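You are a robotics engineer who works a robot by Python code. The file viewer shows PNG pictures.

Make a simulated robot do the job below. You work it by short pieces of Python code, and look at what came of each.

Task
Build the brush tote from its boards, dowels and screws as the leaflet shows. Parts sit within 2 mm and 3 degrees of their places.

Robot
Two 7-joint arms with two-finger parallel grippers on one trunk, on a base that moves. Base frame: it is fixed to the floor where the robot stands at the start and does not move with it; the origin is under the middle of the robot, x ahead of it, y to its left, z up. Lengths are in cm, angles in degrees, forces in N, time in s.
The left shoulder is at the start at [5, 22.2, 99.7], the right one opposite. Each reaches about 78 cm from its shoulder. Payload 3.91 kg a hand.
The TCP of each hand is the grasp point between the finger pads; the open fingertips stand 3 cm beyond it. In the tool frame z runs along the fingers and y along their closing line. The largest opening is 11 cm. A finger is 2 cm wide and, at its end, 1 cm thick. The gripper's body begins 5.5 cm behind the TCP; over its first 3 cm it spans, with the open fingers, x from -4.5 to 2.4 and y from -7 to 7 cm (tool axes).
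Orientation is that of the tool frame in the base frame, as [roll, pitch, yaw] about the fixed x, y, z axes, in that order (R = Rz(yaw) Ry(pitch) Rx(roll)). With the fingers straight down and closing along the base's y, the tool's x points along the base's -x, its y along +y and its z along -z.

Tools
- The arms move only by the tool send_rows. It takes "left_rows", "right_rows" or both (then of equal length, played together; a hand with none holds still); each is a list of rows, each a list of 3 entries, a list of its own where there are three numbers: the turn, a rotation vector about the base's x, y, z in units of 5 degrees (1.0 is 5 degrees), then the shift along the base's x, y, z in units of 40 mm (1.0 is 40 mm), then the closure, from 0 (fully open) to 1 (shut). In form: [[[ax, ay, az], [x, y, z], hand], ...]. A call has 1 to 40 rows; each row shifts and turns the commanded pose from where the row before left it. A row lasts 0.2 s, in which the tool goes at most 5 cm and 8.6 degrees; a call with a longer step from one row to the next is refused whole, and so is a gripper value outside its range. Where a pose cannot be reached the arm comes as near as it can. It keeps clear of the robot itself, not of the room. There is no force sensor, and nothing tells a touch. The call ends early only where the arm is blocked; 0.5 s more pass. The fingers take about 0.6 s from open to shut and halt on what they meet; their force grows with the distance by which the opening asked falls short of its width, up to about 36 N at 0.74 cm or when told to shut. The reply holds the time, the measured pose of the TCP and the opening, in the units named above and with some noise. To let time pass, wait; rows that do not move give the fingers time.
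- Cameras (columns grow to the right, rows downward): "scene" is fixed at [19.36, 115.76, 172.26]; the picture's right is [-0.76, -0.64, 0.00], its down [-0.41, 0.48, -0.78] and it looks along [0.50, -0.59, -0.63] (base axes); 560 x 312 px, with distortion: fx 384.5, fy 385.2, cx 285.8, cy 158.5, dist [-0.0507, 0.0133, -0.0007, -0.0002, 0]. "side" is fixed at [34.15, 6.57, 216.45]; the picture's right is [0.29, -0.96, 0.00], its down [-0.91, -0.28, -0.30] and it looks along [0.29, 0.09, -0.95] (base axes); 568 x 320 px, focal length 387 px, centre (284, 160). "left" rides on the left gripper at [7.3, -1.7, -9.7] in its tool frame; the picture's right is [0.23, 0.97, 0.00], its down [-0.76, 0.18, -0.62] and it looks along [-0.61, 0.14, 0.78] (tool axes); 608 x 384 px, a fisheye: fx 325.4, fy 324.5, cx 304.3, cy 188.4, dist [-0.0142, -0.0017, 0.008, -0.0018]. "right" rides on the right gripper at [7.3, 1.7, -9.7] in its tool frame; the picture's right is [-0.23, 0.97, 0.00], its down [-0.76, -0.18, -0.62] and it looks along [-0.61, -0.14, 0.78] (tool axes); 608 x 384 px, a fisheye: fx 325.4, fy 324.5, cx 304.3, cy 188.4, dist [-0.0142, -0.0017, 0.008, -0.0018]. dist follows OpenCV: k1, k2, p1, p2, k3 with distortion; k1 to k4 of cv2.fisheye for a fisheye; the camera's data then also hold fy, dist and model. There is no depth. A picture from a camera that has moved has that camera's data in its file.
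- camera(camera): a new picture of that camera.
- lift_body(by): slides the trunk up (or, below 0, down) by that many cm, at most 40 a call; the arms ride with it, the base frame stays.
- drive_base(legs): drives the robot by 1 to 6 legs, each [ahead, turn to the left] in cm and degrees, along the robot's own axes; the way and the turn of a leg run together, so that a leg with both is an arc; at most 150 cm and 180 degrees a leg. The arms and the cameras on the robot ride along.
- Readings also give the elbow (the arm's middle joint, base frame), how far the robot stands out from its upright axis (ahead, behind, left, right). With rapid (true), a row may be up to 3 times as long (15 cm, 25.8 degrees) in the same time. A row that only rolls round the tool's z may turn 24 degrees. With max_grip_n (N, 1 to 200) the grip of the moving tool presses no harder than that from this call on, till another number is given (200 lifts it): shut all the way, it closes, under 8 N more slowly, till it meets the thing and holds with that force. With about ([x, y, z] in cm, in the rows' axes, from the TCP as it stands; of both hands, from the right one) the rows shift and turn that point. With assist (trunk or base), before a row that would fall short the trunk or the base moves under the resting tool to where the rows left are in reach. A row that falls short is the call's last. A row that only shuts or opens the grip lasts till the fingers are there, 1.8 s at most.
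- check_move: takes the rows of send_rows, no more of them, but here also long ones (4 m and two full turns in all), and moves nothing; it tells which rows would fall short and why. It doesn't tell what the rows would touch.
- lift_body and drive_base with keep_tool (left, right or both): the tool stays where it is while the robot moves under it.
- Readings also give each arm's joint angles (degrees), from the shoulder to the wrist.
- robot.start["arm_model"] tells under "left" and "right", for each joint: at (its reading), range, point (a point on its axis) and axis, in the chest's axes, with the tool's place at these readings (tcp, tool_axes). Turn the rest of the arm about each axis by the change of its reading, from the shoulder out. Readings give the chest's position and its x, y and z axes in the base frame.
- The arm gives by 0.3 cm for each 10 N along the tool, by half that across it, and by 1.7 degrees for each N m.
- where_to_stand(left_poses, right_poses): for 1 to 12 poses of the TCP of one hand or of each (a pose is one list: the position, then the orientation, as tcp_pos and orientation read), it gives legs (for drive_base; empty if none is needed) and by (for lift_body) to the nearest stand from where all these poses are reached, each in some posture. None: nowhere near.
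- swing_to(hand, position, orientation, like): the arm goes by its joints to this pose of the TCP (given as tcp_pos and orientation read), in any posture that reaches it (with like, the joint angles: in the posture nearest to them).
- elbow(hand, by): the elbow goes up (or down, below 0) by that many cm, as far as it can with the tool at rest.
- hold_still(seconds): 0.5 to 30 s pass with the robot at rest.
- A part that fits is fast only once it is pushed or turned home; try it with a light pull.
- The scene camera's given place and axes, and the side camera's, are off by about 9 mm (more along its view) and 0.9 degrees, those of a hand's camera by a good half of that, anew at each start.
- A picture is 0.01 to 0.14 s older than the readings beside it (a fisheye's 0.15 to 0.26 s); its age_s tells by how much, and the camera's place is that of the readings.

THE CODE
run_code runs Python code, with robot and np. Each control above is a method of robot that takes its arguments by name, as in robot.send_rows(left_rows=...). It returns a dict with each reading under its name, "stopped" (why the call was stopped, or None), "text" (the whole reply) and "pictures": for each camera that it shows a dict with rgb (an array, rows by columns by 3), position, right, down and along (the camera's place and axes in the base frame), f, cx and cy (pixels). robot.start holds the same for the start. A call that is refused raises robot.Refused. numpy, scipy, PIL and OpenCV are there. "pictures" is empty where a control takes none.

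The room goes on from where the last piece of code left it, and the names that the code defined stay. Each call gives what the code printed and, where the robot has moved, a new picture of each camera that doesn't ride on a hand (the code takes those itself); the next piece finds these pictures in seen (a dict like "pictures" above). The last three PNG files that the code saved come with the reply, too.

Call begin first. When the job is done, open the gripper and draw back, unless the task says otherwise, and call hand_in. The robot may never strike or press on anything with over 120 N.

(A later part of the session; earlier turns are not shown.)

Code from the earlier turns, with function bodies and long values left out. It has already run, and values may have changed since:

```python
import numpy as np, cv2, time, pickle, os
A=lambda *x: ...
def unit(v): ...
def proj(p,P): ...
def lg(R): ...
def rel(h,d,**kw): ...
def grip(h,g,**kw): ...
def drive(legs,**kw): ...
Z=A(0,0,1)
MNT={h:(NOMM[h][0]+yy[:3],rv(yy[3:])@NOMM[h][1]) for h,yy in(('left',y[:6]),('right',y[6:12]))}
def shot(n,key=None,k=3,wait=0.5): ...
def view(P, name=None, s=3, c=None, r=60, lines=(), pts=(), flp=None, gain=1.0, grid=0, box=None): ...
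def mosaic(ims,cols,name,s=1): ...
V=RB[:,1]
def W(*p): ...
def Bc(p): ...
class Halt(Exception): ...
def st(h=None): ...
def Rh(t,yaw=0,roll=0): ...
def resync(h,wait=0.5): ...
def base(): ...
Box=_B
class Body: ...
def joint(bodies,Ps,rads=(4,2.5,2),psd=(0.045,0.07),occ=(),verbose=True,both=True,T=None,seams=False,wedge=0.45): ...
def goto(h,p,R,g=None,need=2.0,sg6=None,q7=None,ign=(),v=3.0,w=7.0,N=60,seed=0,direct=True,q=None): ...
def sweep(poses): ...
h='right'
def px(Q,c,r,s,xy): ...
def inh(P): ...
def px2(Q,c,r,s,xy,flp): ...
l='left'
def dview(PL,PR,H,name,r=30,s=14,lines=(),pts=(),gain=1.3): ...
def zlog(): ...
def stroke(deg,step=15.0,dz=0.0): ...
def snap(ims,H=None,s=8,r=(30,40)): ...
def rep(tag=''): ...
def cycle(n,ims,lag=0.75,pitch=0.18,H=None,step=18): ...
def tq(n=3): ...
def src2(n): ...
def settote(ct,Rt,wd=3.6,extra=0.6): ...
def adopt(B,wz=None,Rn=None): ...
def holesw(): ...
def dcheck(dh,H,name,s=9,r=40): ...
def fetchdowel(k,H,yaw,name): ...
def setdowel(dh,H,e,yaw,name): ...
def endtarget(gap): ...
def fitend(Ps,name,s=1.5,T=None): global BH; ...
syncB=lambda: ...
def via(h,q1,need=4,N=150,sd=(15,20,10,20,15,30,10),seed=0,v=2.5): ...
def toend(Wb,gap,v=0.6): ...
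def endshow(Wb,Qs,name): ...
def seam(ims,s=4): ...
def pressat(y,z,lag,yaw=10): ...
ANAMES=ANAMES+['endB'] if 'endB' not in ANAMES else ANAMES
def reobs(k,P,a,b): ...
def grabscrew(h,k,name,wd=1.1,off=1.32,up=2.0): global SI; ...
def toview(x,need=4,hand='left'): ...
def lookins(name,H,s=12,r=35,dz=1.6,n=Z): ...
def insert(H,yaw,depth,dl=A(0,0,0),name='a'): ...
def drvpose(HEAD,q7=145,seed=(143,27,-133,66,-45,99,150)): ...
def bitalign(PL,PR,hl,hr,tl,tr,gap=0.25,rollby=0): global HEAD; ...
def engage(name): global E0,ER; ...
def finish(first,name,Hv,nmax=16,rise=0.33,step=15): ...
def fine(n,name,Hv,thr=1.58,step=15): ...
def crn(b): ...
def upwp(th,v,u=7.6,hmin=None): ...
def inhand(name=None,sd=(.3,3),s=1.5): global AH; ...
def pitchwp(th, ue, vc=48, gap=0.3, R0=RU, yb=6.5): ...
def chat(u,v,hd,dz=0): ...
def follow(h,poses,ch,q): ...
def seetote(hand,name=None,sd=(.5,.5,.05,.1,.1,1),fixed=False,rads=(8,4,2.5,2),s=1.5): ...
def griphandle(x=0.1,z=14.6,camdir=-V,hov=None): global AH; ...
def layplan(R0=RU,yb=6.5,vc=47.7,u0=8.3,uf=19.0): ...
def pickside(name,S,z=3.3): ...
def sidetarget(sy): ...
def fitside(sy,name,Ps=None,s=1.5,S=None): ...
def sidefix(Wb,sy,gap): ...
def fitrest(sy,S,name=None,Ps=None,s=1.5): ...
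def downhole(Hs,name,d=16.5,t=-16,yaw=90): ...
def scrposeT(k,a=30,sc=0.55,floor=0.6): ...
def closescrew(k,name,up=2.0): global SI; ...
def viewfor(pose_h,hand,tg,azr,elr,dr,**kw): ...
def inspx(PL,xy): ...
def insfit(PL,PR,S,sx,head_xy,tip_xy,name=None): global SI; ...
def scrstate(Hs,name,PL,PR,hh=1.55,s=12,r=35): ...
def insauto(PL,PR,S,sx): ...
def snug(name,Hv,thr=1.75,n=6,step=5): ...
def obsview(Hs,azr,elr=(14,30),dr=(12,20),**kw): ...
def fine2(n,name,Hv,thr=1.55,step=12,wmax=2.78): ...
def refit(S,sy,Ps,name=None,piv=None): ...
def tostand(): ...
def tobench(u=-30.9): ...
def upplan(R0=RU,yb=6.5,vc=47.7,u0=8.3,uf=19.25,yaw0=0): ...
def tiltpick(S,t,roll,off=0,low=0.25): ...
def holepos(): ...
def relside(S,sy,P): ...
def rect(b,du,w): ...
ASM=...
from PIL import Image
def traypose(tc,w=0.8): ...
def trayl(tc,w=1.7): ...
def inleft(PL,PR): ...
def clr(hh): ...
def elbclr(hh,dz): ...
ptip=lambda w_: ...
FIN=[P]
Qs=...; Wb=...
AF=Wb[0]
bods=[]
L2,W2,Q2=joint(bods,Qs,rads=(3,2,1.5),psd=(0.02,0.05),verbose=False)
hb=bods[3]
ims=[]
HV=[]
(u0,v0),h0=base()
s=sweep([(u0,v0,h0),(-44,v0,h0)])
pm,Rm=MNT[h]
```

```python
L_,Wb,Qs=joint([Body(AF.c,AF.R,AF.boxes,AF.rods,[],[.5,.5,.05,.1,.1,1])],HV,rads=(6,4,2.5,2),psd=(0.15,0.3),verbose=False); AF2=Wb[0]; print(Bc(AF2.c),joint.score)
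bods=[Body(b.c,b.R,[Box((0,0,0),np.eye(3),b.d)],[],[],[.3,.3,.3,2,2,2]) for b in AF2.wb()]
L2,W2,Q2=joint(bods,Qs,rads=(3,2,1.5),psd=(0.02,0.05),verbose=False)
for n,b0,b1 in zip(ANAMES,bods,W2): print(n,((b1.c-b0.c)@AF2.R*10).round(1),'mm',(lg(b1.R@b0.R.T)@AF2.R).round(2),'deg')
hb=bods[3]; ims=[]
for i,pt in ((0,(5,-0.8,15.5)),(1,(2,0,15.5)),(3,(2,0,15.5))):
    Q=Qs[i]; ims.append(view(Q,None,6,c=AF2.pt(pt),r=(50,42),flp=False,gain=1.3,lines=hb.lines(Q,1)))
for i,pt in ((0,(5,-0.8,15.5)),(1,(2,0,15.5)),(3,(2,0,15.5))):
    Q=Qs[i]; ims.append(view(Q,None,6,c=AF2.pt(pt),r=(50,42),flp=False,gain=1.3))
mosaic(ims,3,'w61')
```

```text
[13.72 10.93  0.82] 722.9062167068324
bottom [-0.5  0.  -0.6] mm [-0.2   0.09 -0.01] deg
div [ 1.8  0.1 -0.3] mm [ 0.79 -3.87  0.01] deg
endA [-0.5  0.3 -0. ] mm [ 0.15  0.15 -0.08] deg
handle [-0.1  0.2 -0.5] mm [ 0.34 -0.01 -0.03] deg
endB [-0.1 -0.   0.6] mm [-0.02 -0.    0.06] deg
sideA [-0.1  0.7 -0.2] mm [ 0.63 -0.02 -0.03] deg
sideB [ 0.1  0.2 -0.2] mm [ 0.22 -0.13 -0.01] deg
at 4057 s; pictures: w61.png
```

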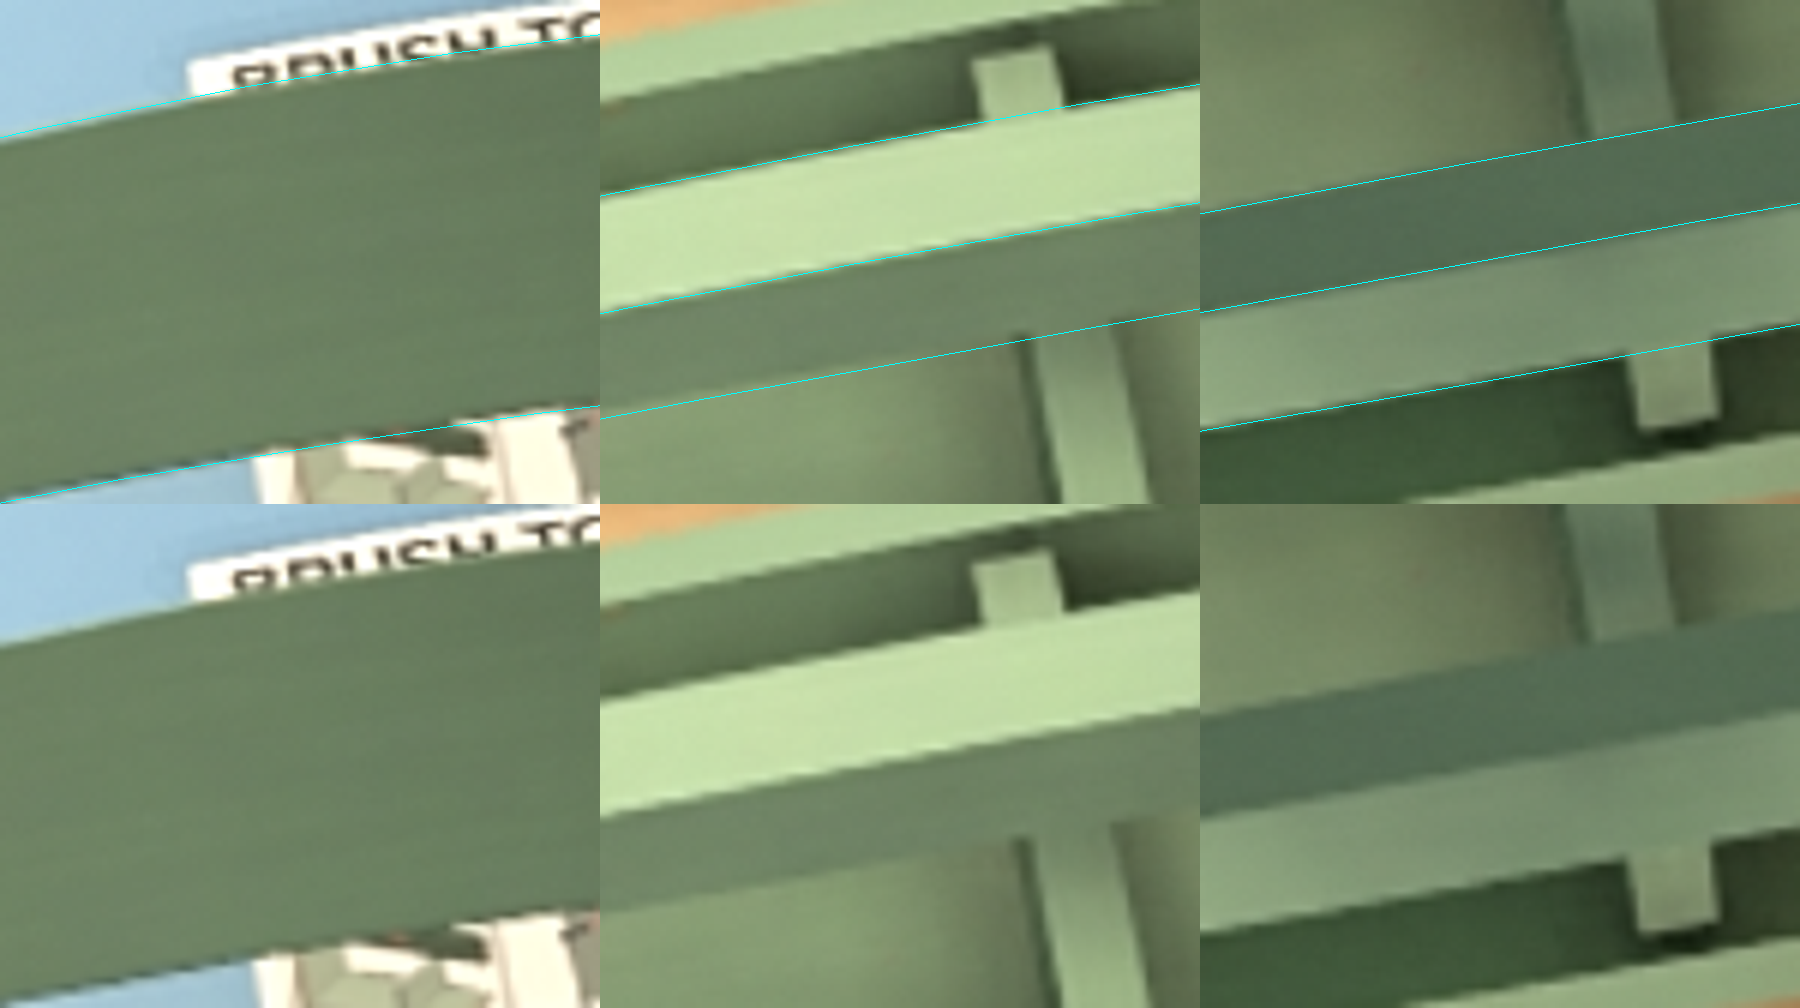

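```python
ALL=FIN+HV
L_,Wb,Qs=joint([Body(AF.c,AF.R,AF.boxes,AF.rods,[],[.5,.5,.05,.1,.1,1])],ALL,rads=(6,4,2.5,2),psd=(0.15,0.3),verbose=False); AF3=Wb[0]; print(Bc(AF3.c),joint.score)
bods=[Body(b.c,b.R,[Box((0,0,0),np.eye(3),b.d)],[],[],[.3,.3,.3,2,2,2]) for b in AF3.wb()]
L2,W2,Q2=joint(bods,Qs,rads=(2,1.5),psd=(0.02,0.05),verbose=False)
for n,b0,b1 in zip(ANAMES,bods,W2): print(n,((b1.c-b0.c)@AF3.R*10).round(1),'mm',(lg(b1.R@b0.R.T)@AF3.R).round(2),'deg')
db=bods[1]; ims=[]
for ln in (1,0):
    for i in (1,3,7):
        Q=Qs[i]; ims.append(view(Q,None,6,c=AF3.pt((4.8,0,4)),r=(50,42),flp=False,gain=1.5,lines=db.lines(Q,1) if ln else ()))
mosaic(ims,3,'w62')
```

```text
[13.76 10.95  0.82] 1507.0274512197038
bottom [-0.3  0.  -0.3] mm [0.16 0.04 0.01] deg
div [ 1.8 -0.2  0.3] mm [-0.03 -3.74 -0.01] deg
endA [-0.3  0.1  0. ] mm [-0.03  0.03 -0.05] deg
handle [ 0.   0.6 -0.6] mm [ 1.4  -0.09  0.01] deg
endB [0.1 0.  0.3] mm [-0.11  0.07  0.  ] deg
sideA [-0.2  0.2 -0.1] mm [-0.09  0.04 -0.01] deg
sideB [ 0.   0.2 -0.2] mm [0.2  0.01 0.01] deg
at 4057 s; pictures: w62.png
```

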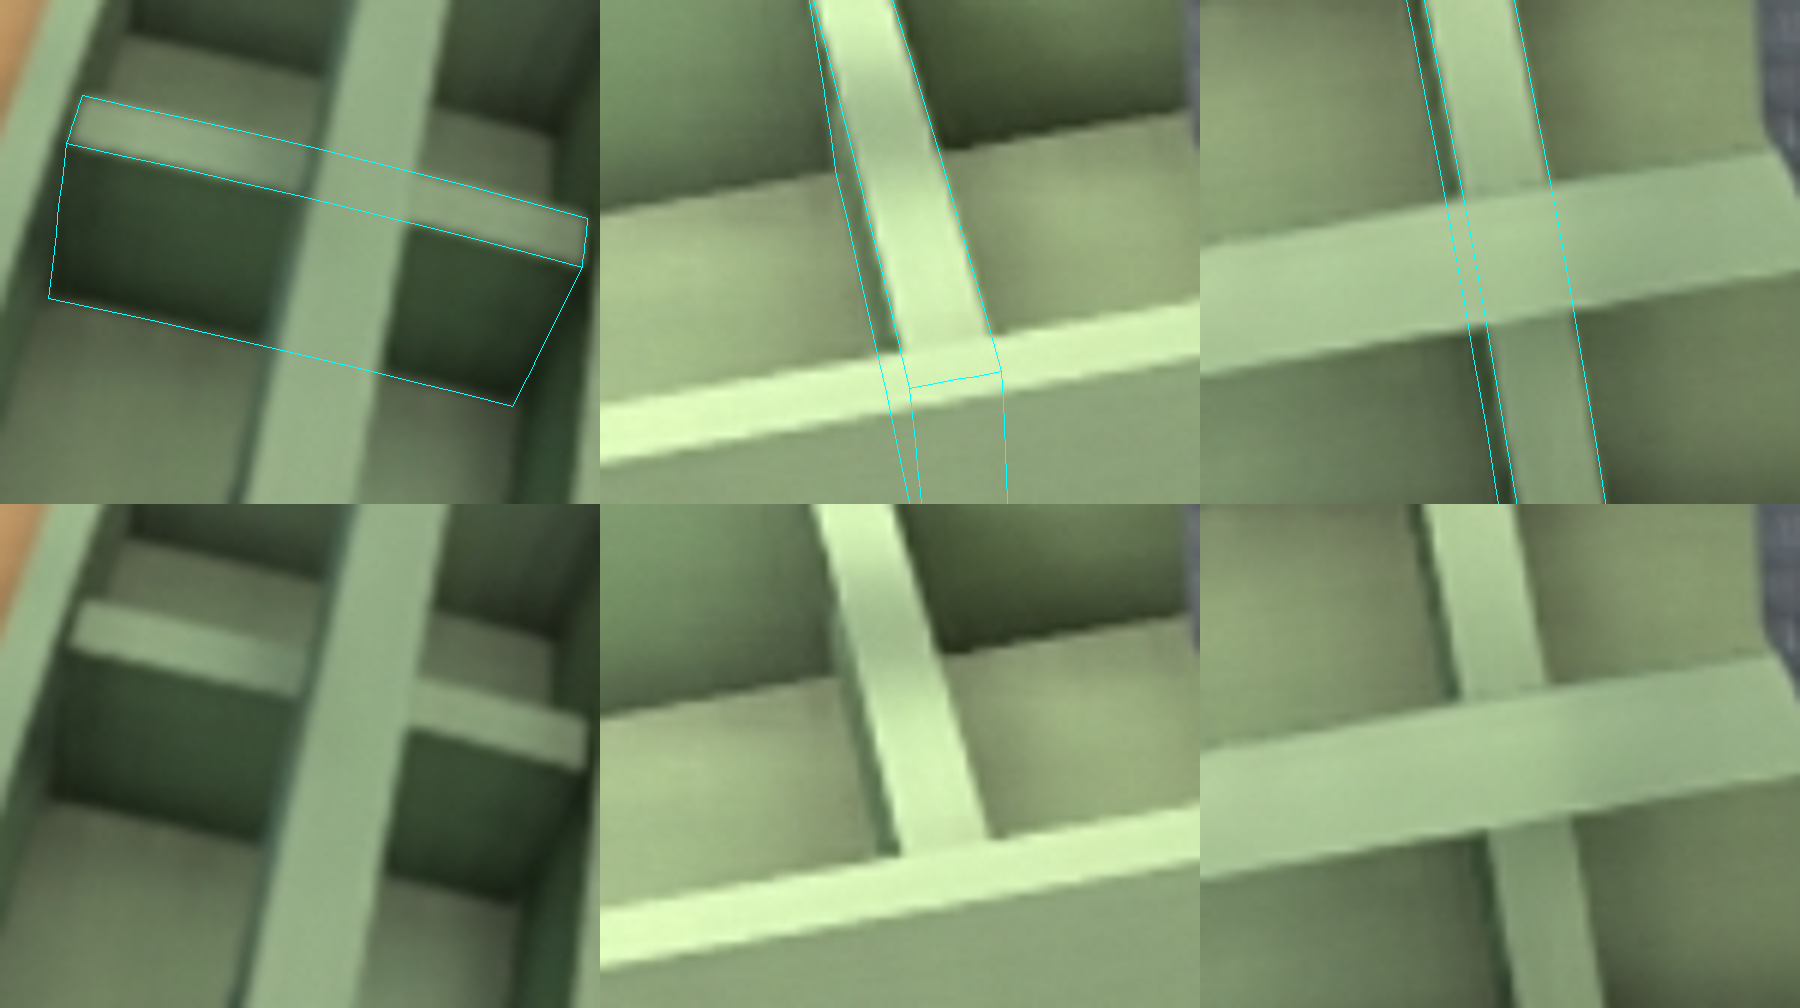

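```python
from scipy.ndimage import map_coordinates
def prof(Q,ys):
    g=Q['rgb'].astype(float).mean(2); out=[]; ws=[]
    for y in ys:
        a=proj(Q,AF3.pt((4.0,y,7.15))[None])[0]; a2=proj(Q,AF3.pt((4.0,y+0.5,7.15))[None])[0]; t=unit(a2-a); n=A(t[1],-t[0])
        f=proj(Q,np.array([AF3.pt((4.0,yy,0.8)) for yy in np.linspace(-6.3,6.3,200)])); k=np.argmin(np.abs((f-a)@t)); w_=(f[k]-a)@n
        if w_<0: n=-n; w_=-w_
        s=np.arange(-3,9,0.25); X=a+s[:,None]*n; out.append(map_coordinates(g,[X[:,1],X[:,0]],order=1)); ws.append(w_)
    m=np.mean(out,0); d=np.gradient(m); i0=np.argmin(d); j=i0+np.argmax(d[i0:]); 
    return round(float(s[i0]),2),round(float(s[j]),2),round(float(np.mean(ws)),2),round(float(np.linalg.norm(a2-a)*2),1)
for i,ys in ((3,np.linspace(-3.5,0,8)),(6,np.linspace(-5,-3,8)),(7,np.linspace(2,4.5,8)),(7,np.linspace(-4.5,-2,8)),(8,np.linspace(3,5,8))):
    print(i,'top edge px, foot edge px, nominal foot px, px/cm',prof(Qs[i],ys))
goto(h,W(-2,5,38),Rh(55,30,180),g=0,need=6,sg6=0,N=90)
(u0,v0),h0=base(); s=sweep([(u0,v0,h0),(-58,v0,h0)]); print(s); assert s[0]>5
drive([[-58-u0,0]]); resync('left',0); resync('right',0); grip(l,0); grip(h,0); st()
```

```text
3 top edge px, foot edge px, nominal foot px, px/cm (-0.25, 3.75, 3.63, 5.7)
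6 top edge px, foot edge px, nominal foot px, px/cm (0.0, 3.0, 2.96, 9.1)
7 top edge px, foot edge px, nominal foot px, px/cm (0.0, 3.0, 3.0, 9.1)
7 top edge px, foot edge px, nominal foot px, px/cm (0.0, 3.0, 2.99, 9.3)
8 top edge px, foot edge px, nominal foot px, px/cm (0.0, 3.25, 2.79, 9.3)
(np.float64(17.3), 'right', ('fing', 'endB'), (-46, 39, 0))
base [1.54, 44.56, -5.7] [47.6, 29.3, 58.2, 46.6]
left B [-22.87  61.96  35.93] w 11.01 q [ 153.   86. -126.  127.  -57.   66.  -18.] el [-51.  91.  40.] err [-0.09  0.14 -0.06] [-0. -0.  0.]
right B [-16.3    5.17  37.9 ] w 11.03 q [138. -19. 110. 120. -82. -97.  58.] el [-33.  25.  58.] err [-0.03  0.04 -0.03] [ 0.  0. -0.]
at 4074 s; pictures: scene, side
```

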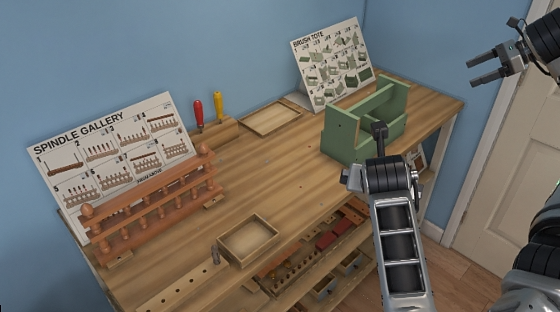

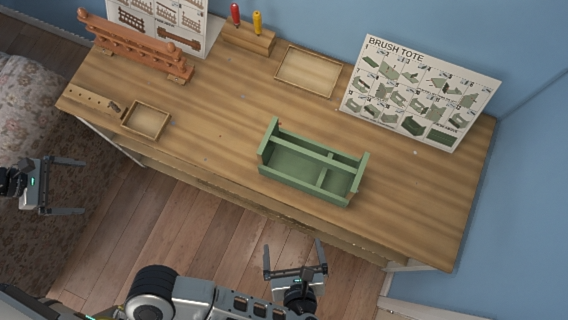

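```python
S=robot.start['pictures']; rows=[]
for c in ('scene','side'):
    a=np.asarray(S[c]['rgb']); b=np.asarray(seen[c]['rgb']); rows.append(np.hstack([a[:312,:560],b[:312,:560]]))
im=Image.fromarray(np.vstack(rows).astype(np.uint8)); im.resize((int(im.width*1.7),int(im.height*1.7)),Image.LANCZOS).save('w63.png')
```

```text
at 4074 s; pictures: w63.png
```

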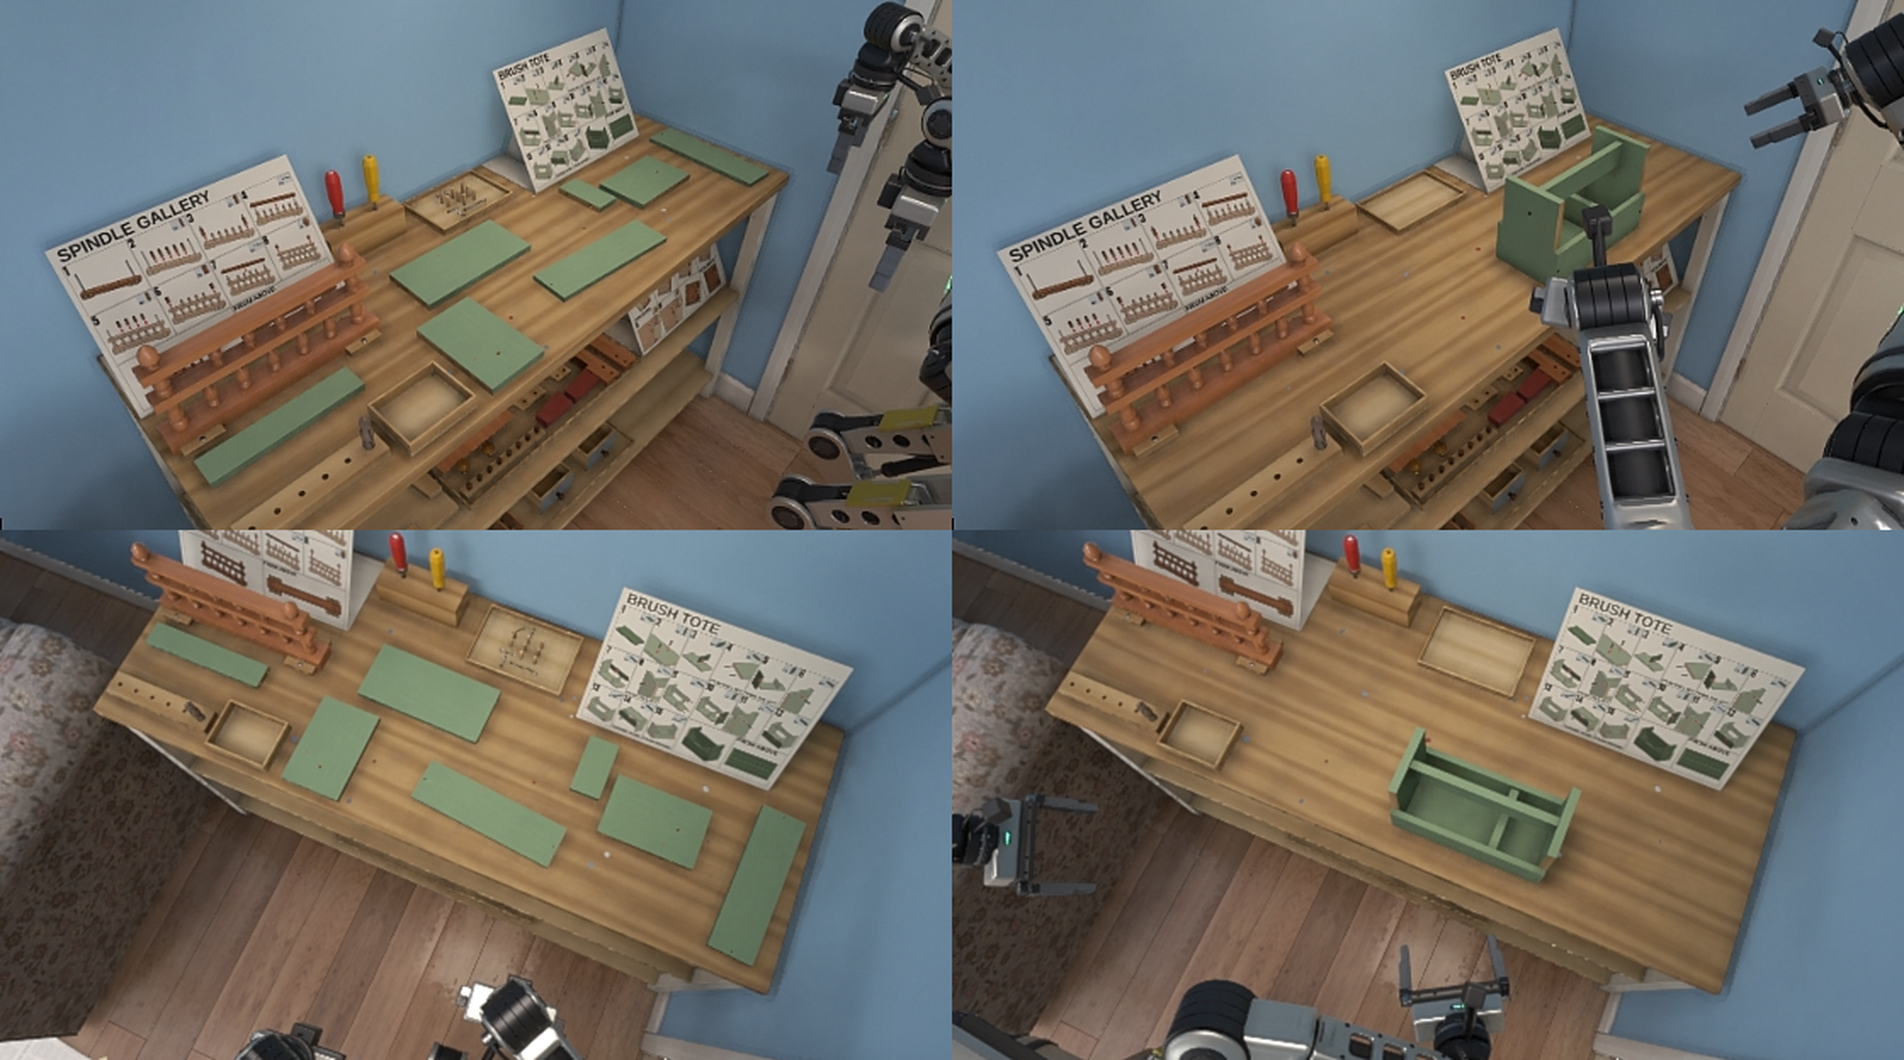

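Request:
hand_in()

```text
Handed in.
```

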